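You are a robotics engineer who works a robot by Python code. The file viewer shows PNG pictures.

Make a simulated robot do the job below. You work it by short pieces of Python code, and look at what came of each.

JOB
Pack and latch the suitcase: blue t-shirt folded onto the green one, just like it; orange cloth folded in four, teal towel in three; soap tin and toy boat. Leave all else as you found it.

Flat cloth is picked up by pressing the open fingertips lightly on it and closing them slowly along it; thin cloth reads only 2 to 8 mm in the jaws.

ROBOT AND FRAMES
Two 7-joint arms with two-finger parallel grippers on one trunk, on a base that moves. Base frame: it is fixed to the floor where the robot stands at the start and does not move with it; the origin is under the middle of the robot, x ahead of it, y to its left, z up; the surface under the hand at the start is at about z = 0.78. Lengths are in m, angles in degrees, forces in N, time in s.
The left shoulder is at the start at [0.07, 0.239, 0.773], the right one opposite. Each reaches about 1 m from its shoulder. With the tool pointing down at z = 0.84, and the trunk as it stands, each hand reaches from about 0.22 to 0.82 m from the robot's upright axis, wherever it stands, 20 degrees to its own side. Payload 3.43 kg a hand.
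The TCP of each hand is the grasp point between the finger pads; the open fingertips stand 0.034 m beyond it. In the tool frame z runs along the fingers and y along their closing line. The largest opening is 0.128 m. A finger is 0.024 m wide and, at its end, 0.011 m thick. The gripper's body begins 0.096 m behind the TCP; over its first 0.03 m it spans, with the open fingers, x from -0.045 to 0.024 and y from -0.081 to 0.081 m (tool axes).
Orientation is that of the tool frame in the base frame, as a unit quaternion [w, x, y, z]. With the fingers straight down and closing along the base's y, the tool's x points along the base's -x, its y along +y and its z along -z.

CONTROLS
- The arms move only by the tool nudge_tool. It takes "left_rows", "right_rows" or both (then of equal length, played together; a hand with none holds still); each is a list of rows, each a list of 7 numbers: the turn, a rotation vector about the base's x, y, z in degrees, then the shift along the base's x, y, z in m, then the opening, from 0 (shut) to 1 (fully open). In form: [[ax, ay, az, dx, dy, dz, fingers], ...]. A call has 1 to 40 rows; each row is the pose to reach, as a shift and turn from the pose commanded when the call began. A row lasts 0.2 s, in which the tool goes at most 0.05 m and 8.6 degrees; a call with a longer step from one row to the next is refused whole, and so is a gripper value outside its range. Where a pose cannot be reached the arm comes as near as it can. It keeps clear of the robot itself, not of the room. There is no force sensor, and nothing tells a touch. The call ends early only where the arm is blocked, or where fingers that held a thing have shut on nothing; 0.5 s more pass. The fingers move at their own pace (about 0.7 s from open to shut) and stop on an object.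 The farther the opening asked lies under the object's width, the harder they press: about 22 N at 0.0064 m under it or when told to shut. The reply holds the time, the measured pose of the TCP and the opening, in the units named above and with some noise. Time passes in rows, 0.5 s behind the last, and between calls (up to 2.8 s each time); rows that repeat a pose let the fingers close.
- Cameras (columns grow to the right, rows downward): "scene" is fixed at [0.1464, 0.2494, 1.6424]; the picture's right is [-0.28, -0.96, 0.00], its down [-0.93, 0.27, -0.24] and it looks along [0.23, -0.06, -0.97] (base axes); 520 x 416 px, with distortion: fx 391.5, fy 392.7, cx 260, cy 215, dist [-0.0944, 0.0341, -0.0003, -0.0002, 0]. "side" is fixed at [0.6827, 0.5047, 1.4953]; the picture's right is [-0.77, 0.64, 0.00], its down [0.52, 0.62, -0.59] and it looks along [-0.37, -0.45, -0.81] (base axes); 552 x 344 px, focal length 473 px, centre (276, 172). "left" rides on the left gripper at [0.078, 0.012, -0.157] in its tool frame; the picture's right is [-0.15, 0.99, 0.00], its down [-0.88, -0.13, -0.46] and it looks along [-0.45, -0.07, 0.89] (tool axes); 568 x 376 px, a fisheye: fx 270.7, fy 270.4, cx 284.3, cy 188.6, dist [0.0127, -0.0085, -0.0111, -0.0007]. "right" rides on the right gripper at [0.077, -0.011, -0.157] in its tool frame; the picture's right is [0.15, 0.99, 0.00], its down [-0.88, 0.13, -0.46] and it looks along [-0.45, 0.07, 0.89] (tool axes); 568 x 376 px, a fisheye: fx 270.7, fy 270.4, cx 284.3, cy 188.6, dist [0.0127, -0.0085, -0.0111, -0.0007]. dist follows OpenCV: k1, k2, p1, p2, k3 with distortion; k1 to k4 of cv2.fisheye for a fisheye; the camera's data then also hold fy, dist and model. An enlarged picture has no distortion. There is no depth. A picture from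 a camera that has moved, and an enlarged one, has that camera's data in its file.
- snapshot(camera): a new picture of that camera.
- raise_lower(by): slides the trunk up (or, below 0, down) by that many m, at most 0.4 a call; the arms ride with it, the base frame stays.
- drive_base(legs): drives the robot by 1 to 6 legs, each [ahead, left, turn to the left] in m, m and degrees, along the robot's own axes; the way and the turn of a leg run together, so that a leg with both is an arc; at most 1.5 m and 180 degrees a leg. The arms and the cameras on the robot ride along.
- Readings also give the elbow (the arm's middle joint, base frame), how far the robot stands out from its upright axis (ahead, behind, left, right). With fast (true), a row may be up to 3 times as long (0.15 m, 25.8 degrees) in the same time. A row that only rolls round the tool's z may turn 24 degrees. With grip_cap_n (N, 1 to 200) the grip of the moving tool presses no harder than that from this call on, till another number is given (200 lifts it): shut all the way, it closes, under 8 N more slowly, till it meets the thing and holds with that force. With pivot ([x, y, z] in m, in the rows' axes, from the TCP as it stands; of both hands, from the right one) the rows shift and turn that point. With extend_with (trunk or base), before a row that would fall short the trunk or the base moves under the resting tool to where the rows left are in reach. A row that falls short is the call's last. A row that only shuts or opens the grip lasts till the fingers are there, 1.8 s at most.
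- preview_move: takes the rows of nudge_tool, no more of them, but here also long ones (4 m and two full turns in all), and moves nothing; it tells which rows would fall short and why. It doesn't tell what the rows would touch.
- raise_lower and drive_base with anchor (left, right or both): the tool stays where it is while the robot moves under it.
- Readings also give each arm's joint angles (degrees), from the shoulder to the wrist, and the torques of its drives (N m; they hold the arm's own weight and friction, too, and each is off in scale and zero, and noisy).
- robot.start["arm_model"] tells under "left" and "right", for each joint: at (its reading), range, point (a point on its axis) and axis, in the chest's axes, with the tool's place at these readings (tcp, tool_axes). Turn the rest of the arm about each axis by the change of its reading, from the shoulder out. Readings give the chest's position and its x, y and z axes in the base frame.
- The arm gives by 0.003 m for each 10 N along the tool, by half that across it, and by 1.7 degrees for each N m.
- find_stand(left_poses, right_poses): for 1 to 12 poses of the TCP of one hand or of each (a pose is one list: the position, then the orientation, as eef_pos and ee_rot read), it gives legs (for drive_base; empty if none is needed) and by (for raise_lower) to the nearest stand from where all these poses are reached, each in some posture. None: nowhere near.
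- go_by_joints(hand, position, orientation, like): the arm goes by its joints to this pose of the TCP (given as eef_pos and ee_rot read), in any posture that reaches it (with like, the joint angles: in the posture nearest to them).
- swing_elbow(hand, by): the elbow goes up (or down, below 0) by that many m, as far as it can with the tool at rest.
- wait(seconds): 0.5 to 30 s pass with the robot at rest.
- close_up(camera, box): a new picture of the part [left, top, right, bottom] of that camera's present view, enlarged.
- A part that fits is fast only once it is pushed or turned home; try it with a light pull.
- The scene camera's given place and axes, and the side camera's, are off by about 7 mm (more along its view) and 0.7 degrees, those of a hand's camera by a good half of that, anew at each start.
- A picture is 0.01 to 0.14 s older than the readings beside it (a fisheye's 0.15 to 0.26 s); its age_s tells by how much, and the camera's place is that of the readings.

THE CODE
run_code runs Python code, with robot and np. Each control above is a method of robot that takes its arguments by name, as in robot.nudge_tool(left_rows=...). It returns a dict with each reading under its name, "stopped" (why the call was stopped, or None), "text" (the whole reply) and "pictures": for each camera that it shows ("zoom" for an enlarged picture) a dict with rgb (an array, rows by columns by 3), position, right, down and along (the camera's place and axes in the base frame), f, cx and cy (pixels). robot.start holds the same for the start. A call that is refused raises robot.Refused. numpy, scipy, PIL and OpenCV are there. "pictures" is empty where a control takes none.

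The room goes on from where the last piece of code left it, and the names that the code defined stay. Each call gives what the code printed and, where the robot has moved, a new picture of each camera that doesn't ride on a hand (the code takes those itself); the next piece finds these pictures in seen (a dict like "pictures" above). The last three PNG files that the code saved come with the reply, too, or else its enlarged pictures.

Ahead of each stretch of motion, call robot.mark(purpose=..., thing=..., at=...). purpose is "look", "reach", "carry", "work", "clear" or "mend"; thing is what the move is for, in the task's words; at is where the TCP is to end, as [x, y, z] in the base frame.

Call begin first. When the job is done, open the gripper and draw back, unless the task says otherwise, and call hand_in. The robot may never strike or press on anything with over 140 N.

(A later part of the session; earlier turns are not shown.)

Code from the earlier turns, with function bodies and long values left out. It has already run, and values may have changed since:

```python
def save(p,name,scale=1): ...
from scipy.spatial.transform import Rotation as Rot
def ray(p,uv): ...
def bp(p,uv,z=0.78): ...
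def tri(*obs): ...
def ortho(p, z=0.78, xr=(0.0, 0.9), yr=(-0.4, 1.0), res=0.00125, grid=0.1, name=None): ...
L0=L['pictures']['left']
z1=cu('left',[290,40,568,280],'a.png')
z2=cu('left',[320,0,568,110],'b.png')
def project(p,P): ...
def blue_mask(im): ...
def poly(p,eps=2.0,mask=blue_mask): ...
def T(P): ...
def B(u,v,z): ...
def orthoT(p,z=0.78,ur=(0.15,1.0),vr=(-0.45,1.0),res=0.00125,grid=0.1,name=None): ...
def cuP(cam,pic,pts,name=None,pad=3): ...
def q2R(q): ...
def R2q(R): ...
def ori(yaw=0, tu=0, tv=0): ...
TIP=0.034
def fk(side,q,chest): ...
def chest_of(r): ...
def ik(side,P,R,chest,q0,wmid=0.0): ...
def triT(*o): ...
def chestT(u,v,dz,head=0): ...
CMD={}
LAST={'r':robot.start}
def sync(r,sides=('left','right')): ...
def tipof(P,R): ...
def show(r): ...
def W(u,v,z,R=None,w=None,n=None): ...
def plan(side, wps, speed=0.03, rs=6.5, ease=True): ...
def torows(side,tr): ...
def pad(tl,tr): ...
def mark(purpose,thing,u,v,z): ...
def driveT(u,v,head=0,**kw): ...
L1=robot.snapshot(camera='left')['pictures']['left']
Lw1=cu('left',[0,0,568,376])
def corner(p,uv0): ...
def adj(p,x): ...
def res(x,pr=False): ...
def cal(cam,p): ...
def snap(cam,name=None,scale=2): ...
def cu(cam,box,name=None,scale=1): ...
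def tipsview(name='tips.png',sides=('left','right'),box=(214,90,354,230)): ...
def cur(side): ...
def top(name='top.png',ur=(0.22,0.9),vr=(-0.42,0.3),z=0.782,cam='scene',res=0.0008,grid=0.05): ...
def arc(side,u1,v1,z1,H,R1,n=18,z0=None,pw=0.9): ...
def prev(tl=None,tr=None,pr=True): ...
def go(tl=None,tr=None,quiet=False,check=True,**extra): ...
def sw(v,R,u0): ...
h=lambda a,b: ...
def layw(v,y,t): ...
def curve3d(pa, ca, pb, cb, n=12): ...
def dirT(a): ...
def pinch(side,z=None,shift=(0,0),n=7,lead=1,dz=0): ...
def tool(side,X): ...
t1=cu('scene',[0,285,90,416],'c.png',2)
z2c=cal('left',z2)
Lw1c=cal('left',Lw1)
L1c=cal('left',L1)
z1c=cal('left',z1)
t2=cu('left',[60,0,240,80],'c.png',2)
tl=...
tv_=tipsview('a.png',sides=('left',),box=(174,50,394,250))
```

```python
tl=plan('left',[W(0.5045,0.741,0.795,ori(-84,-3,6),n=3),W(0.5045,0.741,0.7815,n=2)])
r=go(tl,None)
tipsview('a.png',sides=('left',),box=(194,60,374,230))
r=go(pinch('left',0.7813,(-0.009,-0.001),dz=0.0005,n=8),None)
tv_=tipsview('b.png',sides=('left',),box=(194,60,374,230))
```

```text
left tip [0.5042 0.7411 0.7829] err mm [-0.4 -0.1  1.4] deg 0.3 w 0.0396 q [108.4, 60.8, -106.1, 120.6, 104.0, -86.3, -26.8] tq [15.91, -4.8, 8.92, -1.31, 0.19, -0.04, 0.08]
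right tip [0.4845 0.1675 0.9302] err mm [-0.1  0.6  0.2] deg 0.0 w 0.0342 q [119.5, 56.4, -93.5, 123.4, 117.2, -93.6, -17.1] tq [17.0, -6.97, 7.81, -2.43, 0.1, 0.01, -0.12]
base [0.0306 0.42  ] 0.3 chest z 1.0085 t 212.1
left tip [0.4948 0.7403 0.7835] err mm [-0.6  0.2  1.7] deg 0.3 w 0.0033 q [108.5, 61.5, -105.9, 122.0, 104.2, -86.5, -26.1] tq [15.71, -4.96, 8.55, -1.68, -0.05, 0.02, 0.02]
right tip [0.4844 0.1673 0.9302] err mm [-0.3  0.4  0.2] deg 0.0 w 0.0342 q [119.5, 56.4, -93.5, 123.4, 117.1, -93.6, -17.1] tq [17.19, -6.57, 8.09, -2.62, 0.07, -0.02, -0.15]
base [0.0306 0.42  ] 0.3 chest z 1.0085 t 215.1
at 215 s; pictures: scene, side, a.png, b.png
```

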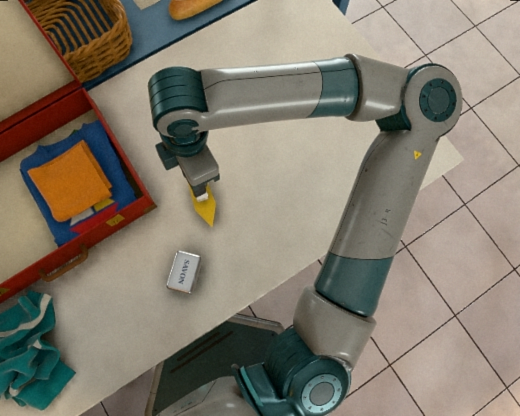

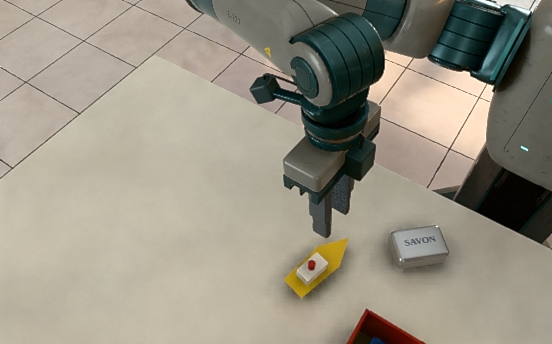

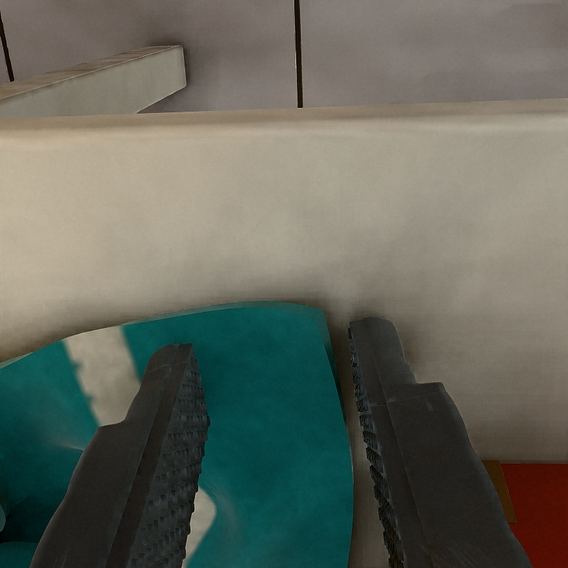

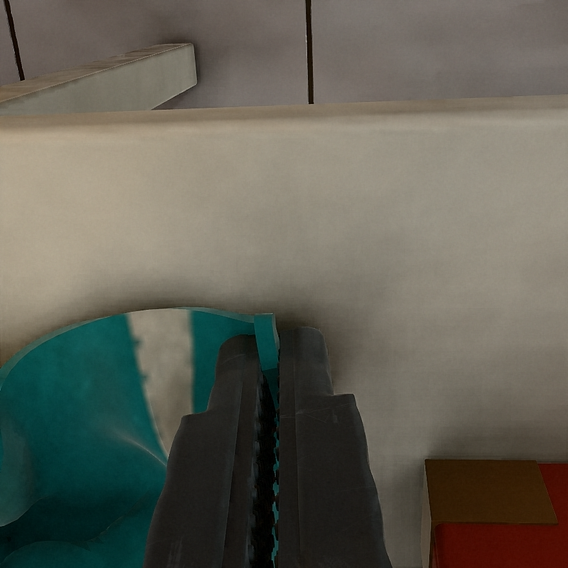

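```python
mark('carry','teal towel: lift by one corner',0.41,0.52,1.17)
tl=plan('left',[W(0.49,0.738,0.815,n=3),W(0.455,0.68,0.93,ori(-88,-5,0),n=6),W(0.42,0.58,1.07,ori(-90,-15,-8),n=8),W(0.41,0.52,1.17,ori(-90,-25,-12),n=6)])
tr=plan('right',[W(0.485,0.17,0.93,n=9),W(0.43,0.33,0.99,ori(90,45,-8),0.05,n=14)])
r=go(tl,tr)
Rp=snap('right','a.png');Lp=snap('left','b.png');t1=cu('scene',[0,200,200,416],'c.png',2)
```

```text
left tip [0.4092 0.5203 1.1696] err mm [-0.7  0.3 -0.3] deg 0.2 w 0.0033 q [141.8, 44.0, -81.8, 114.5, 136.1, -83.6, -4.9] tq [12.72, -7.13, 6.33, -6.86, -0.09, 0.63, 0.1]
right tip [0.4298 0.3291 0.9895] err mm [-0.1 -0.9 -0.4] deg 0.3 w 0.0492 q [114.7, 62.0, -82.6, 139.2, 118.1, -54.2, -5.7] tq [14.52, -6.28, 6.98, -3.91, 0.07, 0.76, -0.25]
base [0.0306 0.42  ] 0.3 chest z 1.0085 t 221.2
at 224 s; pictures: scene, side, a.png, b.png, c.png
```

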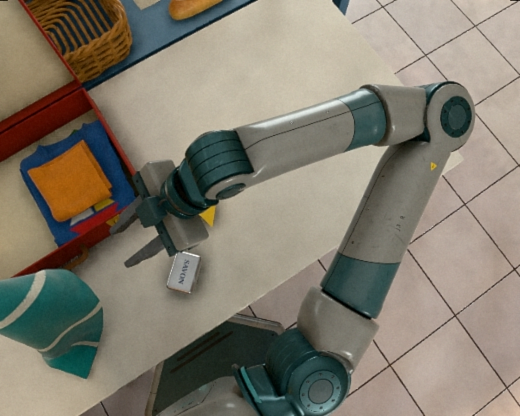

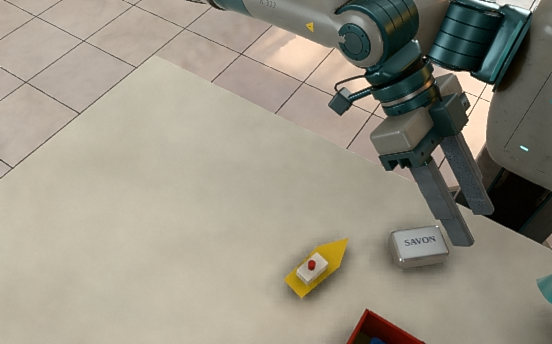

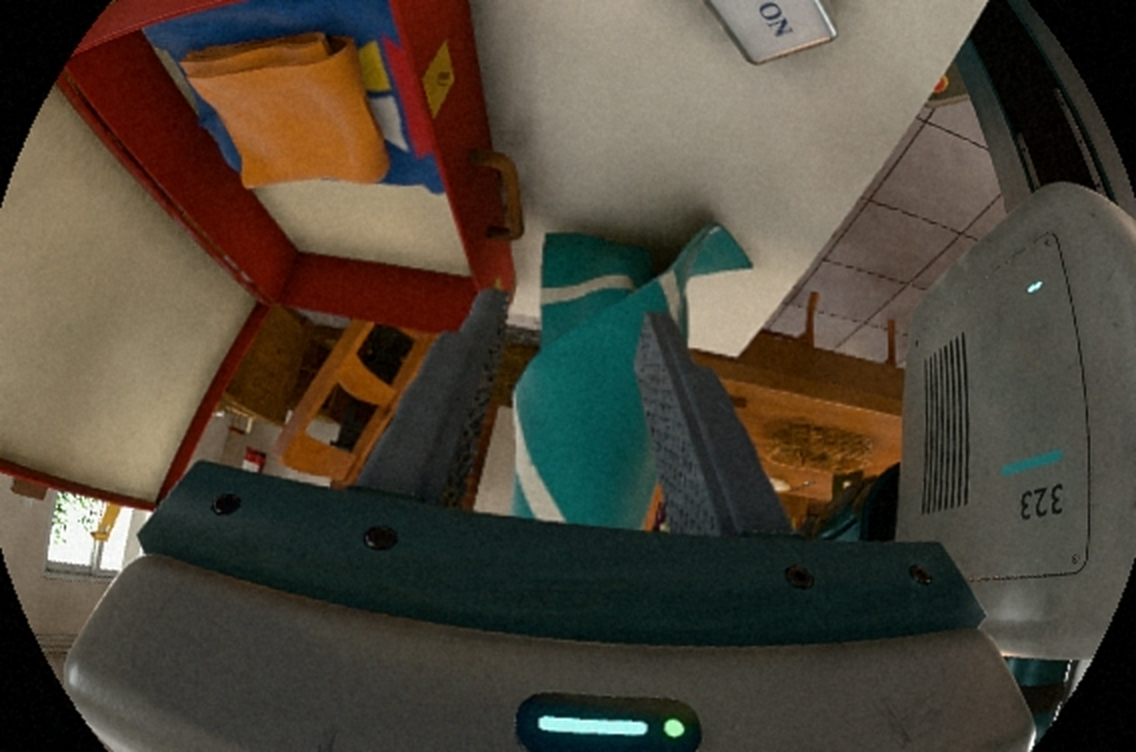

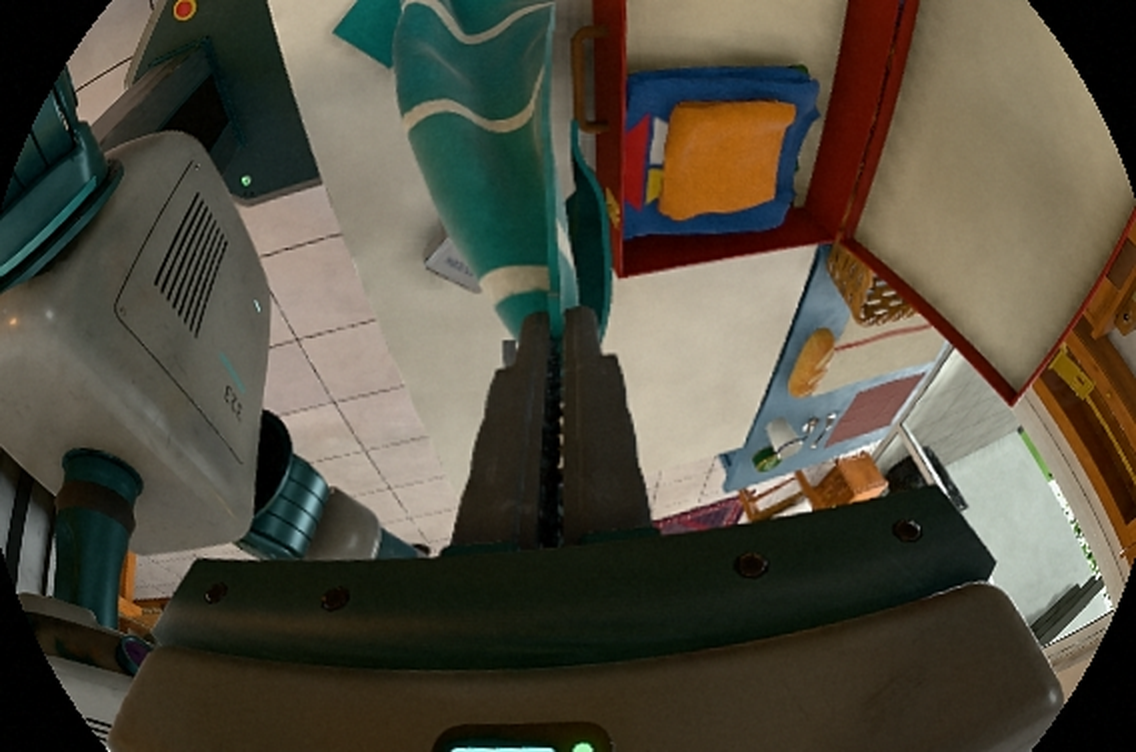

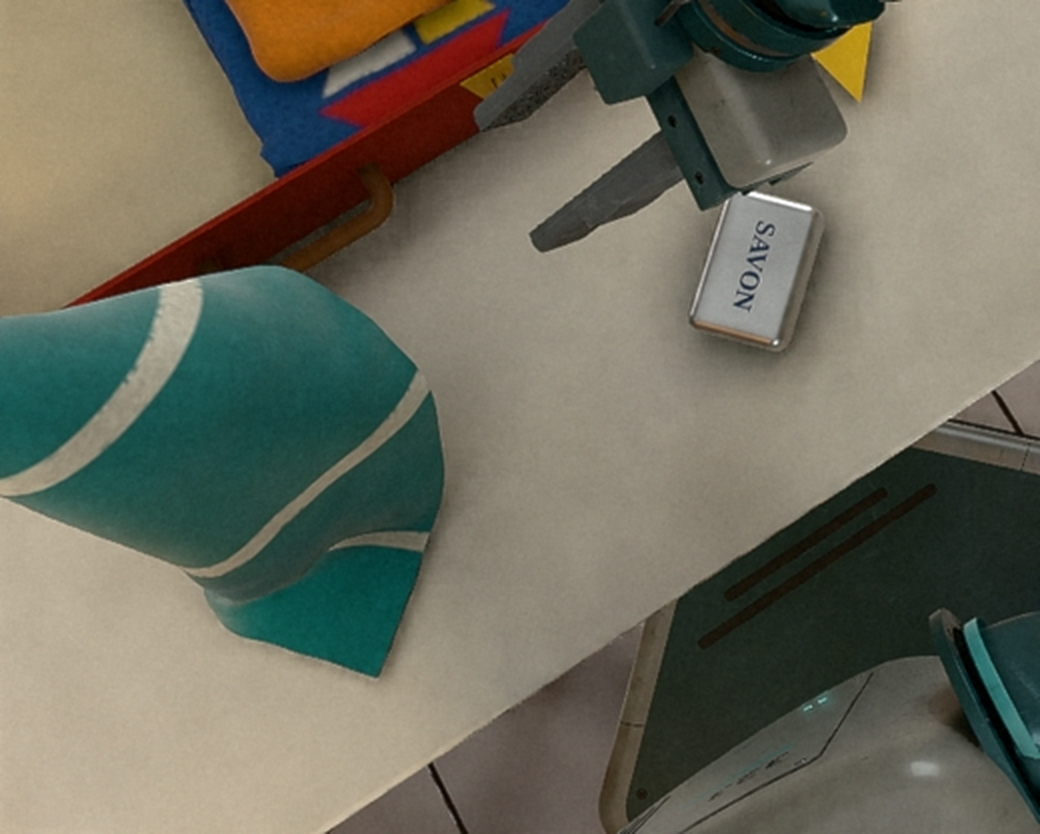

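```python
def rz(a): return Rot.from_rotvec([0,0,np.radians(a)])
tl=plan('left',[W(0.41,0.545,1.18,rz(-50)*ori(-90,25,0),n=12)])
prev(tl,None)
r=go(tl,None)
Rp=snap('right','a.png');Lp=snap('left','b.png');t1=cu('scene',[0,200,200,416],'c.png',2)
```

```text
12 rows: every row is in reach
left tip [0.4101 0.5447 1.1799] err mm [ 0.  -0.3 -0.1] deg 0.2 w 0.0033 q [151.3, 23.6, -88.7, 107.9, 130.5, -110.3, -56.7] tq [11.92, -1.98, 5.24, -7.43, -0.34, -0.24, -0.01]
right tip [0.4301 0.3287 0.9896] err mm [ 0.3 -1.2 -0.3] deg 0.4 w 0.0492 q [114.8, 61.9, -82.6, 139.0, 118.3, -54.3, -5.7] tq [14.15, -6.07, 6.55, -4.54, -0.05, 0.81, -0.15]
base [0.0306 0.42  ] 0.3 chest z 1.0073 t 227.9
at 231 s; pictures: scene, side, a.png, b.png, c.png
```

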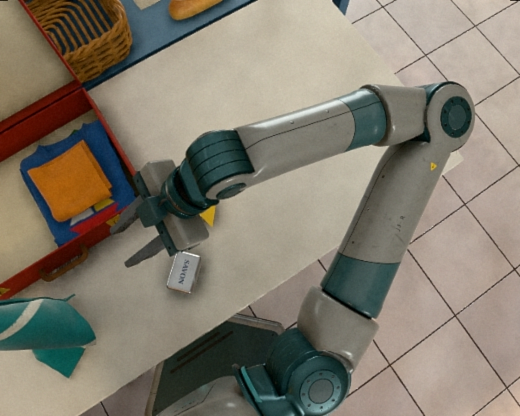

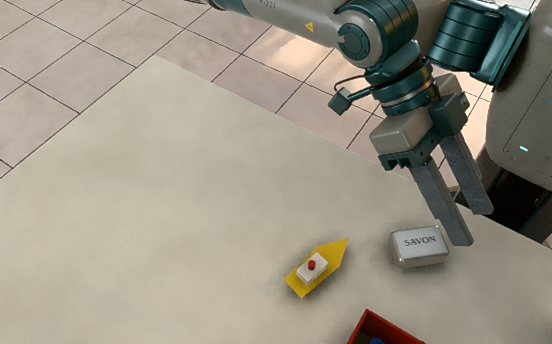

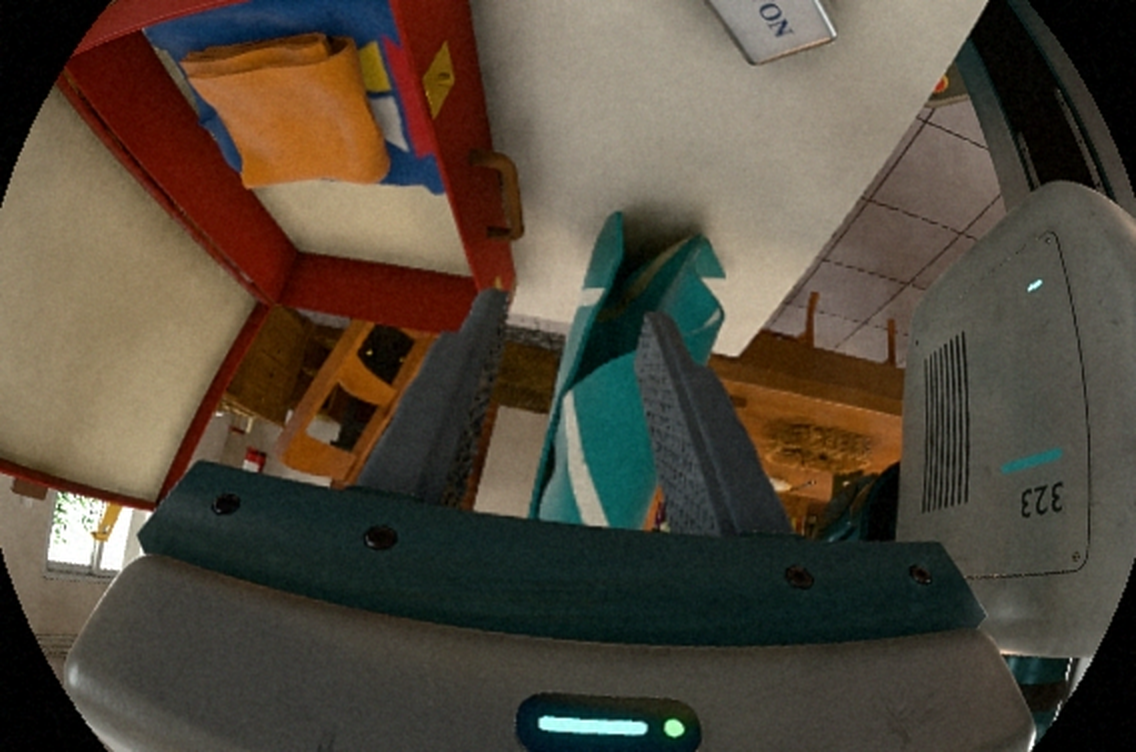

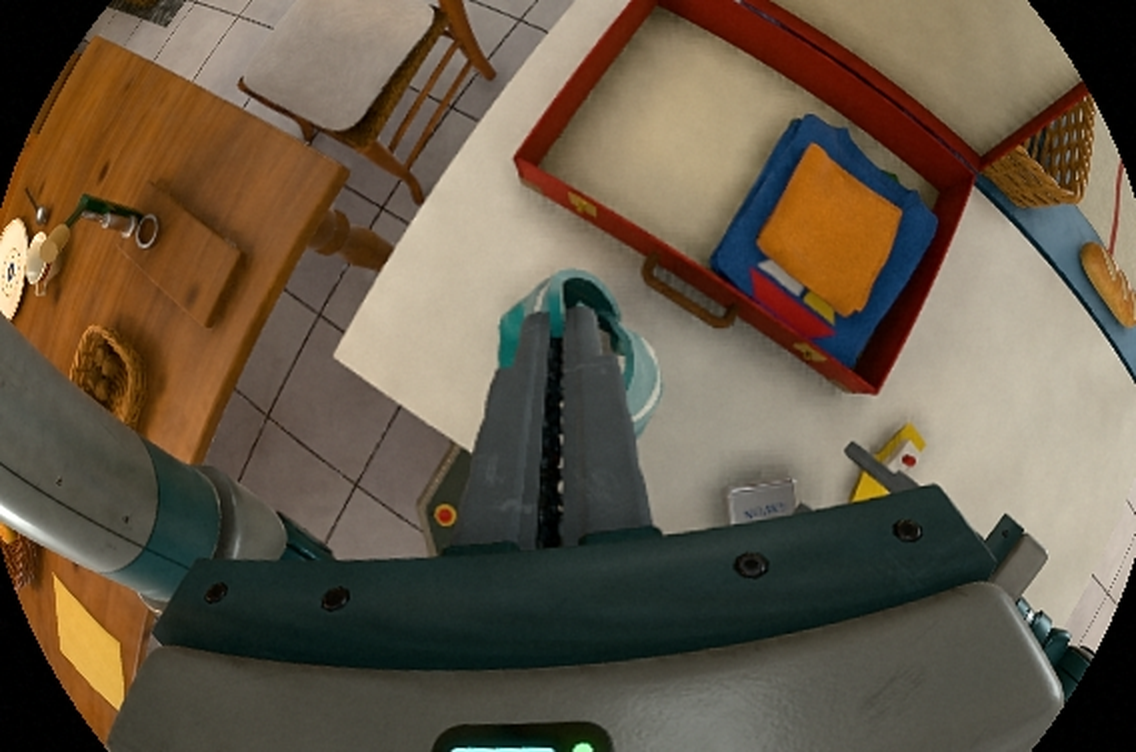

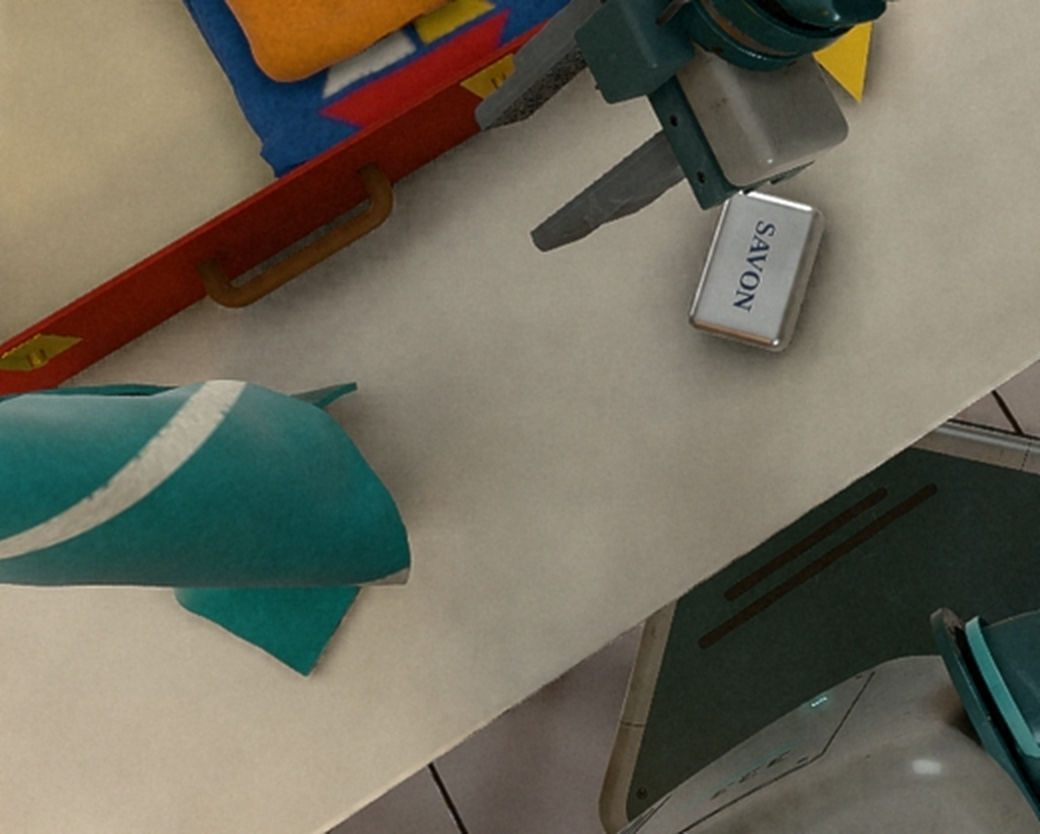

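```python
q1=cu('right',[245,150,345,265],'a.png',2);q2=cu('left',[240,125,340,225],'b.png',2);q3=cu('scene',[0,280,105,385],'c.png',2)
```

```text
at 235 s; pictures: a.png, b.png, c.png
```

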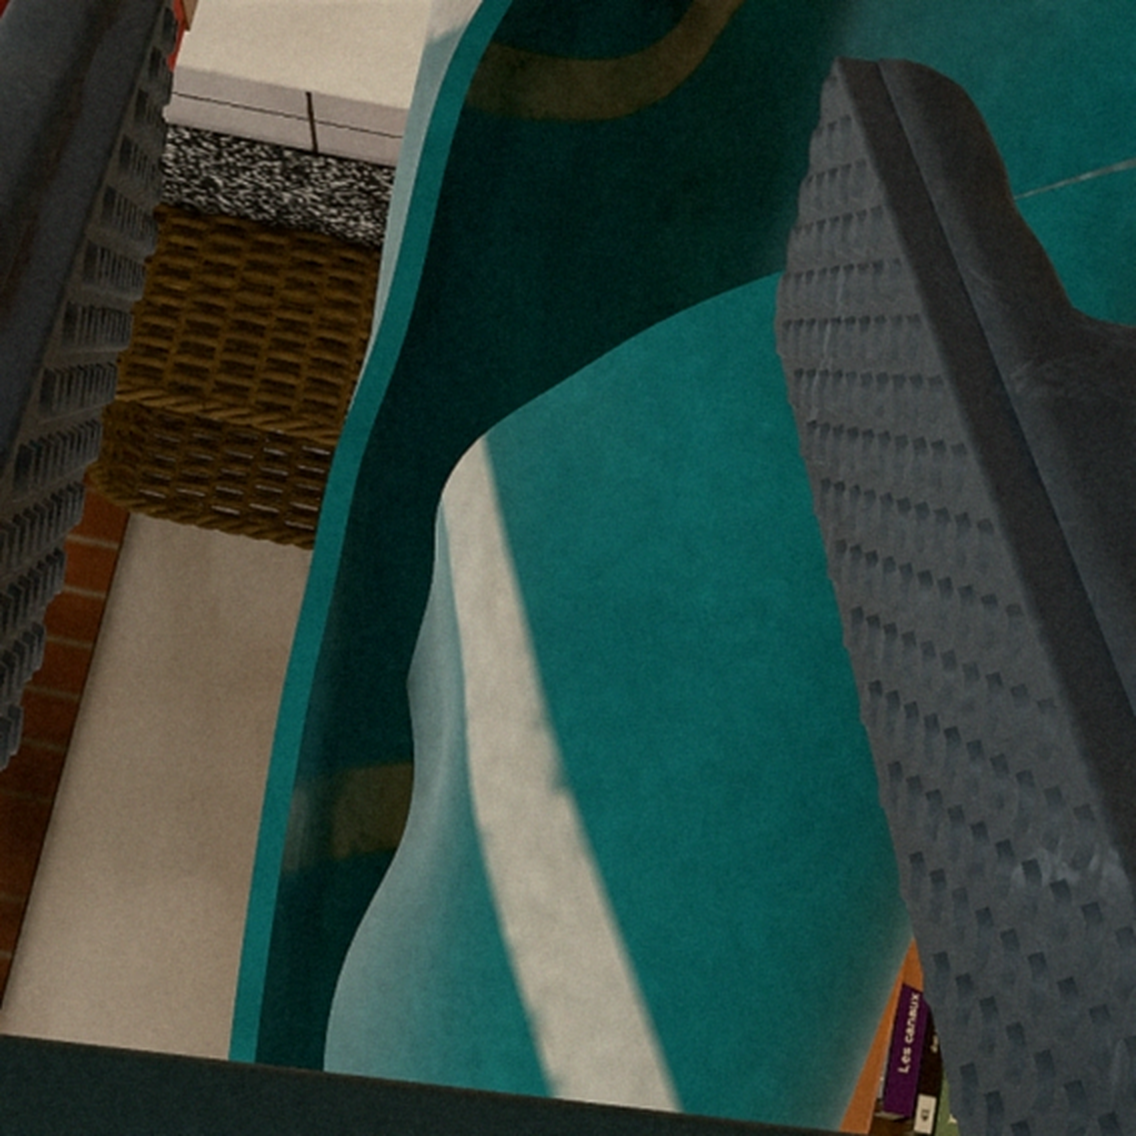

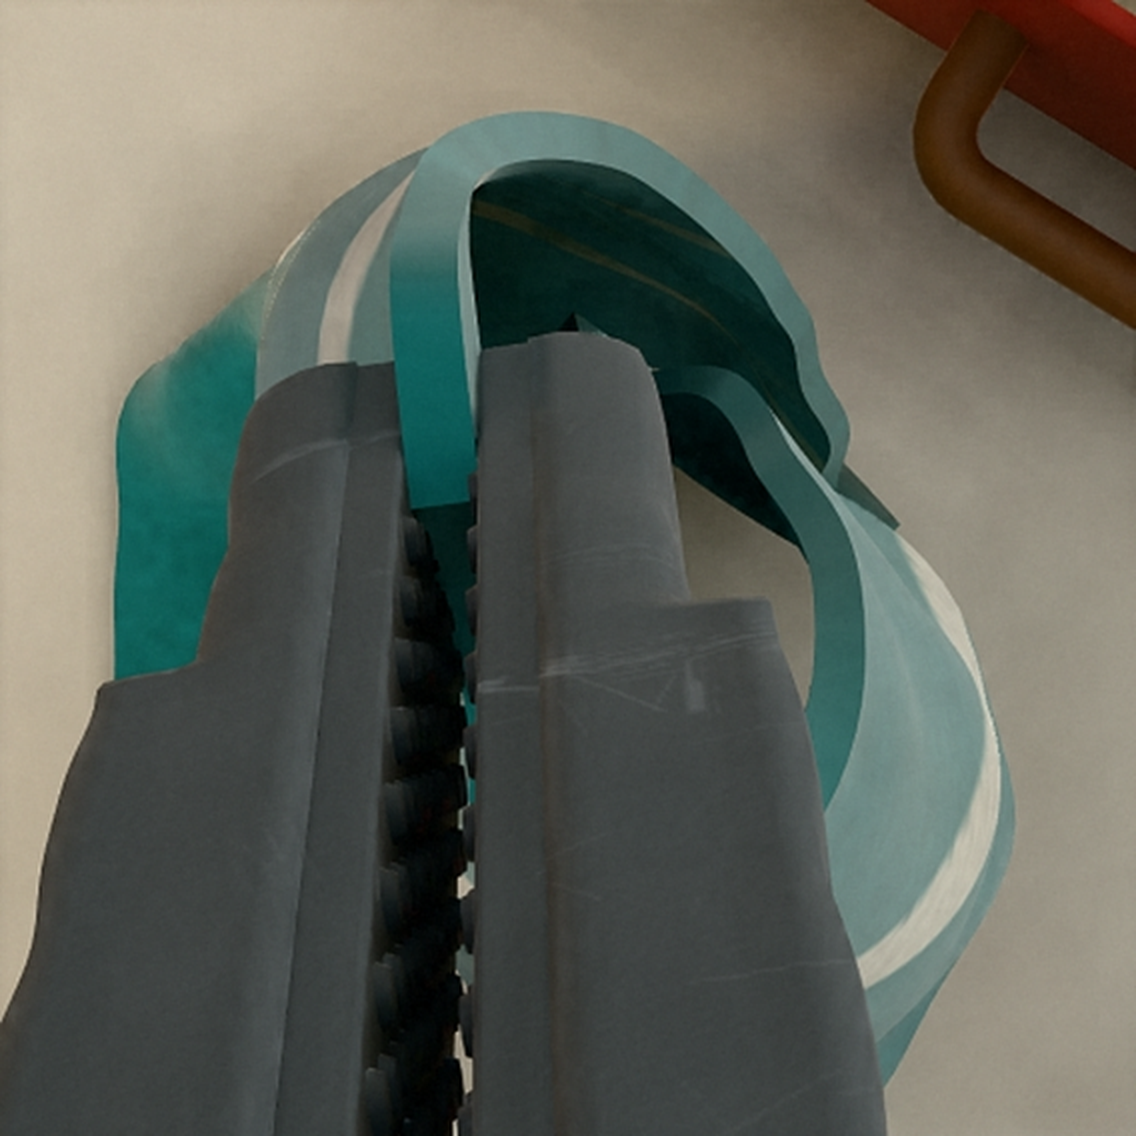

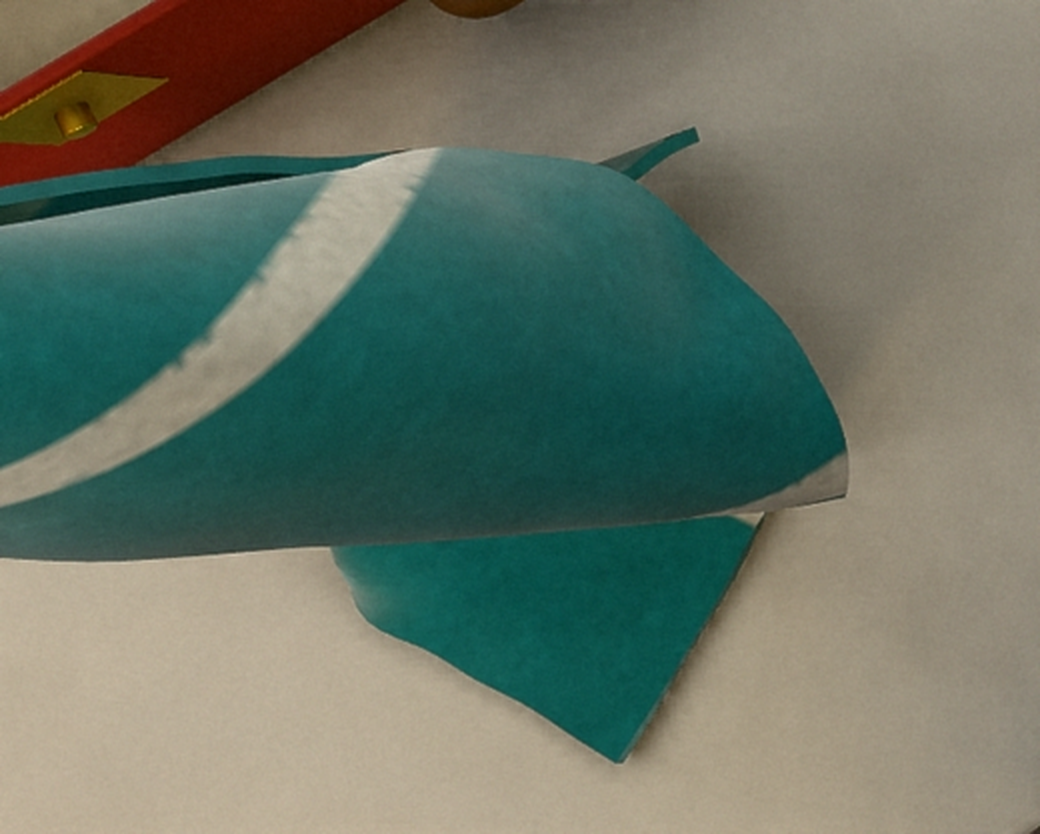

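```python
print('C3 before',triT((Rp,h(621,212)),(q3,h(698,135))))
mark('reach','teal towel: second corner',0.44,0.52,0.89)
r=robot.raise_lower(by=0.08);sync(r)
tr=plan('right',[W(0.435,0.42,0.95,ori(90,58,0),0.045,n=7)])
r=go(None,tr)
Rp=snap('right','a.png');q3=cu('scene',[0,260,125,385],'c.png',2)
ch=chest_of(LAST['r']);q0=LAST['r']['left_joint angles']
for y,t in [(-200,-30),(-230,-45),(-250,-45),(-270,-45),(-270,-70),(-240,-70)]:
    Rr=rz(y+90)*ori(-90,-t,0)
    print(y,t,T(Rr.apply([0,0,1])),[ik('left',B(u,0.60,z)-TIP*Rr.apply([0,0,1]),Rr,ch,q0,wmid=1) for u,z in ((0.45,1.12),(0.75,1.0),(0.48,0.82))])
```

```text
C3 before (array([0.4356, 0.4965, 0.8112]), [0.01, 0.01])
left tip [0.4095 0.5446 1.26  ] err mm [-0.6  0.3  0.6] deg 0.0 w 0.0033 q [151.7, 23.6, -89.0, 107.9, 130.8, -110.0, -56.8] tq [12.44, -2.0, 5.17, -7.0, -0.32, -0.18, 0.06]
right tip [0.4346 0.4198 0.9504] err mm [-0.5 -0.3  0.3] deg 0.4 w 0.0462 q [94.2, 53.9, -93.6, 140.7, 95.8, -29.9, -5.3] tq [17.27, -1.9, 8.03, 0.14, 0.0, 0.91, -0.29]
base [0.0306 0.42  ] 0.3 chest z 1.0873 t 238.9
-200 -30 [ 0.4698 -0.171  -0.866 ] [(array([ 130.5,   51.8,  -78.6,  137.6,  110.9,  -88.1, -109.7]), 0.0), (array([ 110.1,   40.9,  -96.8,  100.3,   86.7,  -70.4, -138.6]), 0.0), (array([  69.9,   51.5,  -70.3,  144. ,   66.6,  -90.8, -113.5]), 34.3)]
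-230 -45 [ 0.4545 -0.5417 -0.7071] [(array([ 115.1,   69. ,  -67.5,  140.5,  110.7,  -70.3, -149. ]), 0.0), (array([  96.1,   51.5,  -82.8,  103.6,   90. ,  -55.7, -172. ]), 14.1), (array([  68.1,   74.2,  -83. ,  144. ,   61.4,  -43.1, -156. ]), 16.5)]
-250 -45 [ 0.2418 -0.6645 -0.7071] [(array([  82.3,   60.6,  -32.2,  131.6,  118.2,  -84.2, -170.7]), 0.0), (array([ 114.9,   50.8, -111.3,  107.8,   90. ,  -36.6, -172. ]), 71.2), (array([ 122.5,   64.9, -147. ,  139.4,   70.2,  -17.9, -172. ]), 7.2)]
-270 -45 [ 0.     -0.7071 -0.7071] [(array([  68.8,   32.3,   -3.6,  122.7,  120.7, -115. , -172. ]), 8.5), (array([ 132.9,   40.9, -147. ,  109.7,   78.2,   -1.3, -172. ]), 117.0), (array([ 121.2,   59.5, -147. ,  139.2,   61.1,  -17. , -172. ]), 52.6)]
-270 -70 [ 0.     -0.9397 -0.342 ] [(array([  54.6,   18.4,   20.9,  125.8,  118.6, -115. , -172. ]), 10.3), (array([ 104.3,   42.2, -119.1,   65.5,    1.4,   68.8,  -96.4]), 0.0), (array([  90.9,   70.9, -121.7,  116.7,  -12.4,   38.1, -109.4]), 0.0)]
-240 -70 [ 0.4698 -0.8138 -0.342 ] [(array([  48.2,   41.9,   14. ,  144. ,  103.9,  -90.7, -160.3]), 4.6), (array([ 118.1,   53.1, -131.4,   99.4,   10.7,   21.3,  -94.2]), 0.0), (array([  59.8,   81.6,  -94.8,  137.4,   10.1,   -1. , -129.5]), 0.0)]
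at 241 s; pictures: scene, side, a.png, c.png
```

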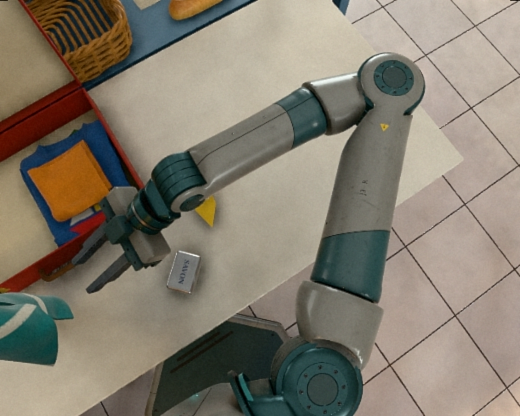

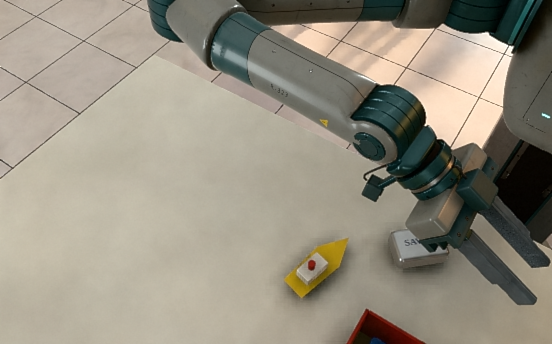

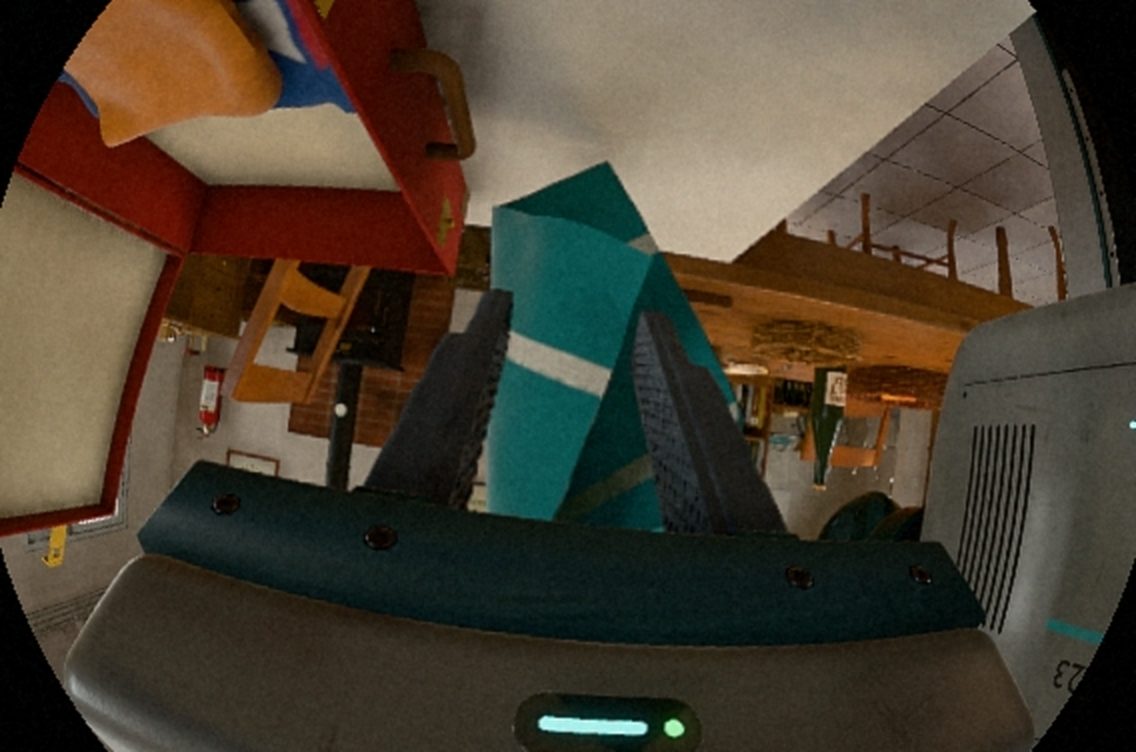

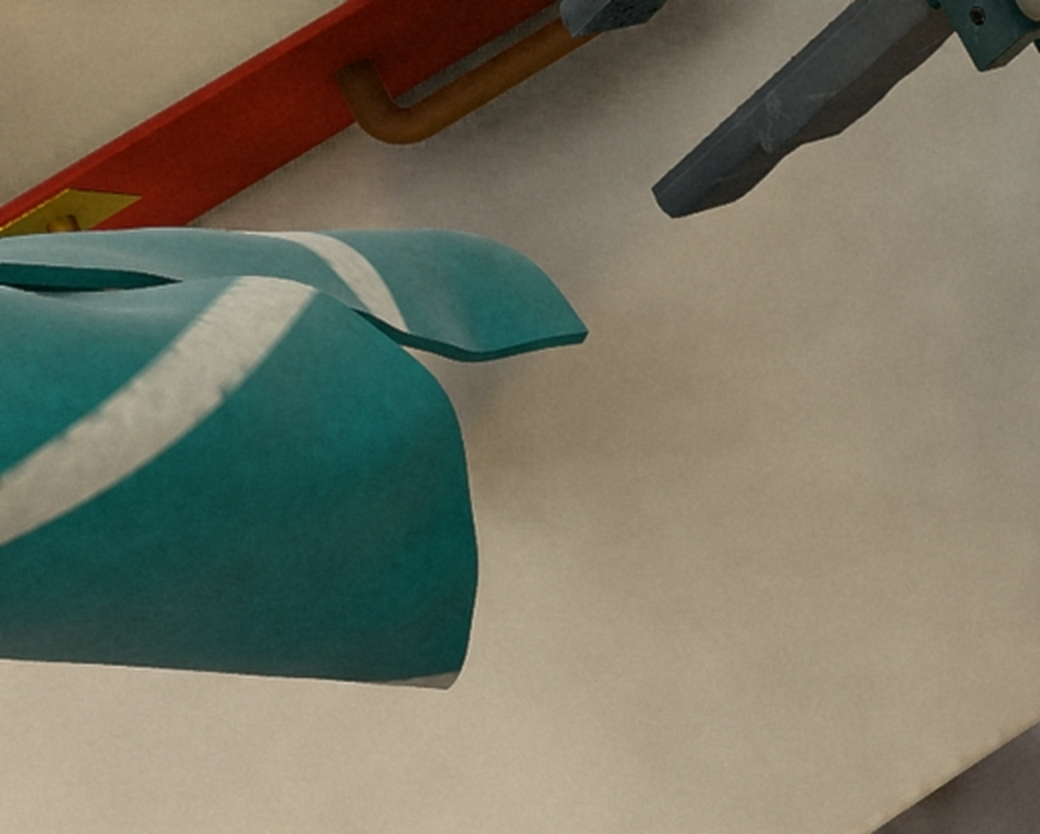

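```python
print('C3',triT((Rp,h(660,252)),(q3,h(587,337))),'stripe',triT((Rp,h(606,381)),(q3,h(405,335))))
e=curve3d(q3,[(587,333),(560,295),(535,265),(500,243),(470,233)],Rp,[(660,252),(620,240),(570,222),(530,214),(497,207)],5);print(e)
q1=cu('right',[235,70,385,220],'a.png',2);q3b=cu('scene',[0,260,125,385],'c.png',2)
```

```text
C3 (array([0.3953, 0.4809, 0.893 ]), [0.0036, 0.0036]) stripe (array([0.4094, 0.4972, 0.9595]), [0.0006, 0.0006])
[[0.4008 0.4835 0.8893]
 [0.4135 0.4862 0.8863]
 [0.4269 0.4901 0.8819]
 [0.4397 0.4976 0.8762]
 [0.4509 0.5069 0.8718]]
at 244 s; pictures: a.png, c.png
```

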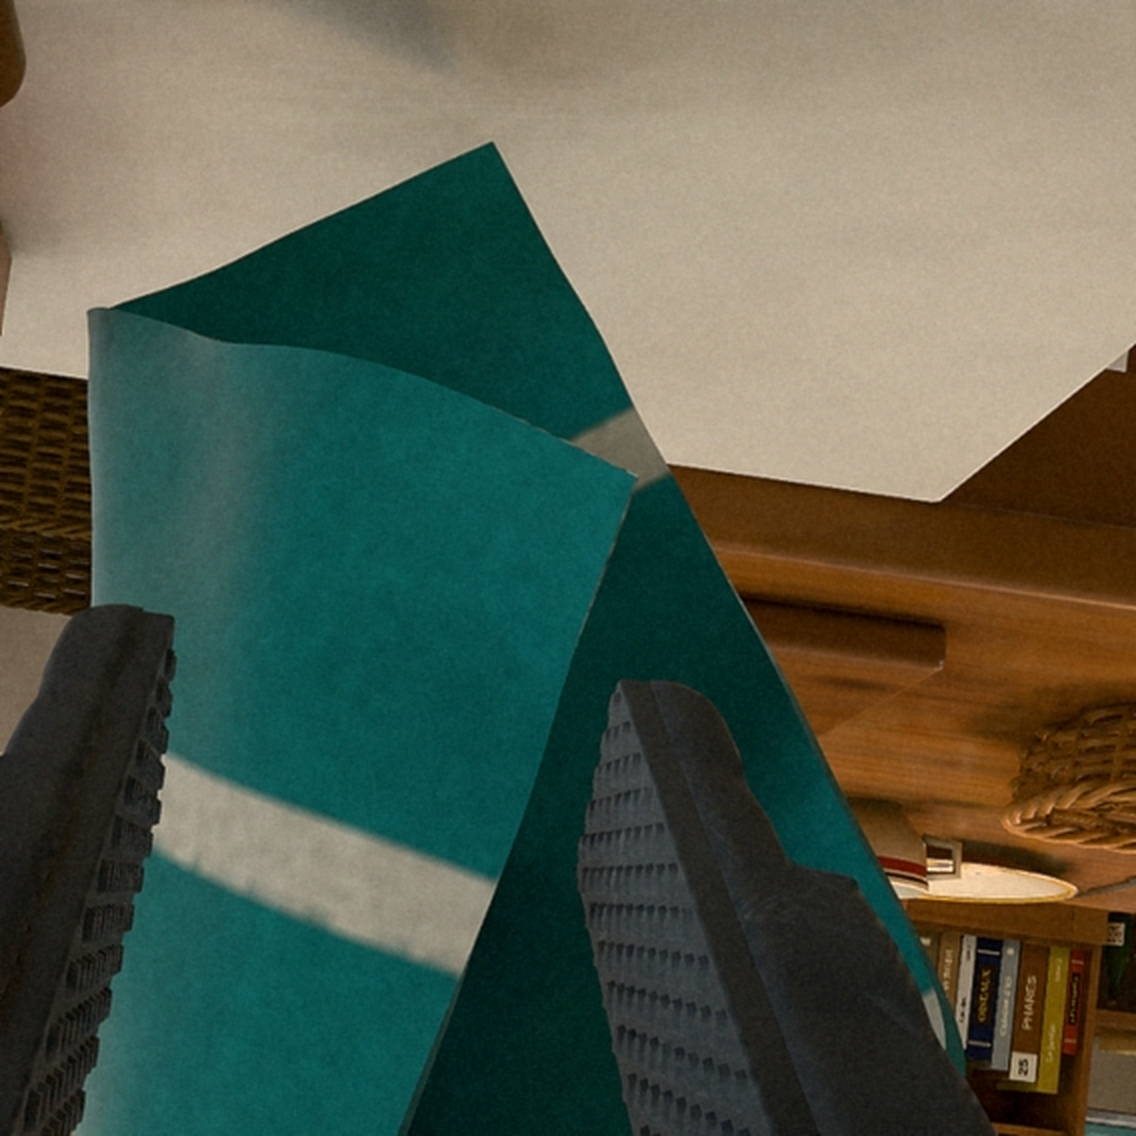

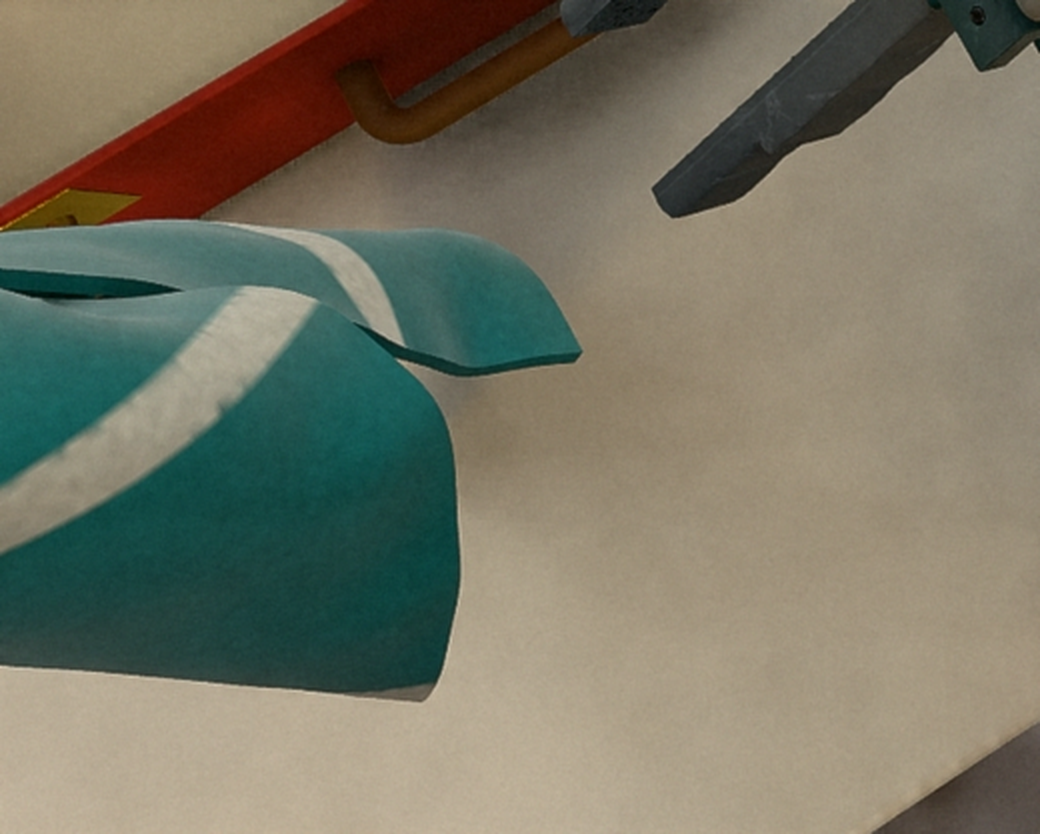

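```python
RG=rz(-55)*ori(90,45,0);ax=T(RG.apply([0,0,1]));print(ax)
tgt=np.array([0.395+0.015+0.021,0.481+0.09+0.006,0.895])
pre=tgt-0.075*ax
tl=plan('left',[W(0.425,0.635,1.26,n=12)],ease=False)
s_=lambda t:(1-np.cos(np.pi*t))/2
P,R_,f=CMD['left'];tl=[(P+s_(i/12)*B(0.015,0.09,0),R_,f) for i in range(1,13)]
tr=plan('right',[W(0.41,0.43,0.955,rz(-18)*ori(90,54,0),n=4),W(*pre,RG,0.05,n=10)])
print(prev(tl,tr))
r=go(tl,tr)
```

```text
[ 0.5792  0.4056 -0.7071]
14 rows: right hand would fall short: row 2, 3, 4, 5, 6, 7, 8, 9, 10, 11, 12, 13, 14 (row 2: joint 4 at its end (1 is at the shoulder); short by 0.011 m and 5.0 degrees; the last pose is in reach with the trunk moved by -0.1 m; with extend_with the robot looks for a place from which the rows are in reach)
False
14 rows: right hand would fall short: row 2, 3, 4, 5, 6, 7, 8, 9, 10, 11, 12, 13, 14 (row 2: joint 4 at its end (1 is at the shoulder); short by 0.011 m and 5.0 degrees; the last pose is in reach with the trunk moved by -0.1 m; with extend_with the robot looks for a place from which the rows are in reach)
Traceback (most recent call last):
  File "code79", line 10, in <module>
    r=go(tl,tr)
  File "code29", line 15, in go
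    prev(tl,tr);raise RuntimeError('not in reach; nothing moved')
                ^^^^^^^^^^^^^^^^^^^^^^^^^^^^^^^^^^^^^^^^^^^^^^^^^
RuntimeError: not in reach; nothing moved
at 244 s; pictures: scene, side
```

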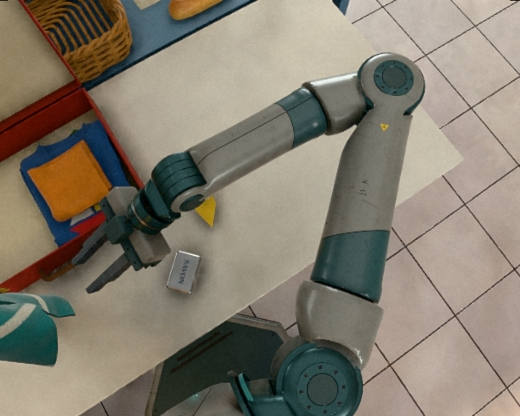

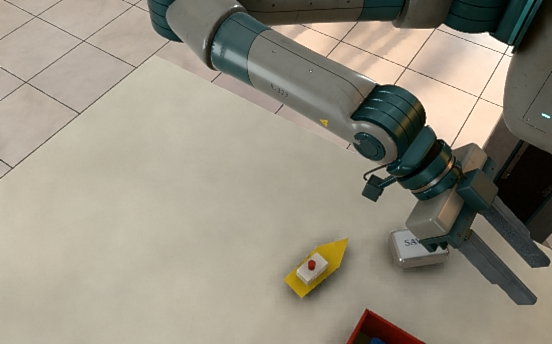

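```python
q1=cu('right',[205,60,385,230],'a.png',2);q3=cu('scene',[0,270,125,400],'c.png',2);q2=cu('left',[220,105,360,245],'b.png',2)
```

```text
at 244 s; pictures: a.png, c.png, b.png
```

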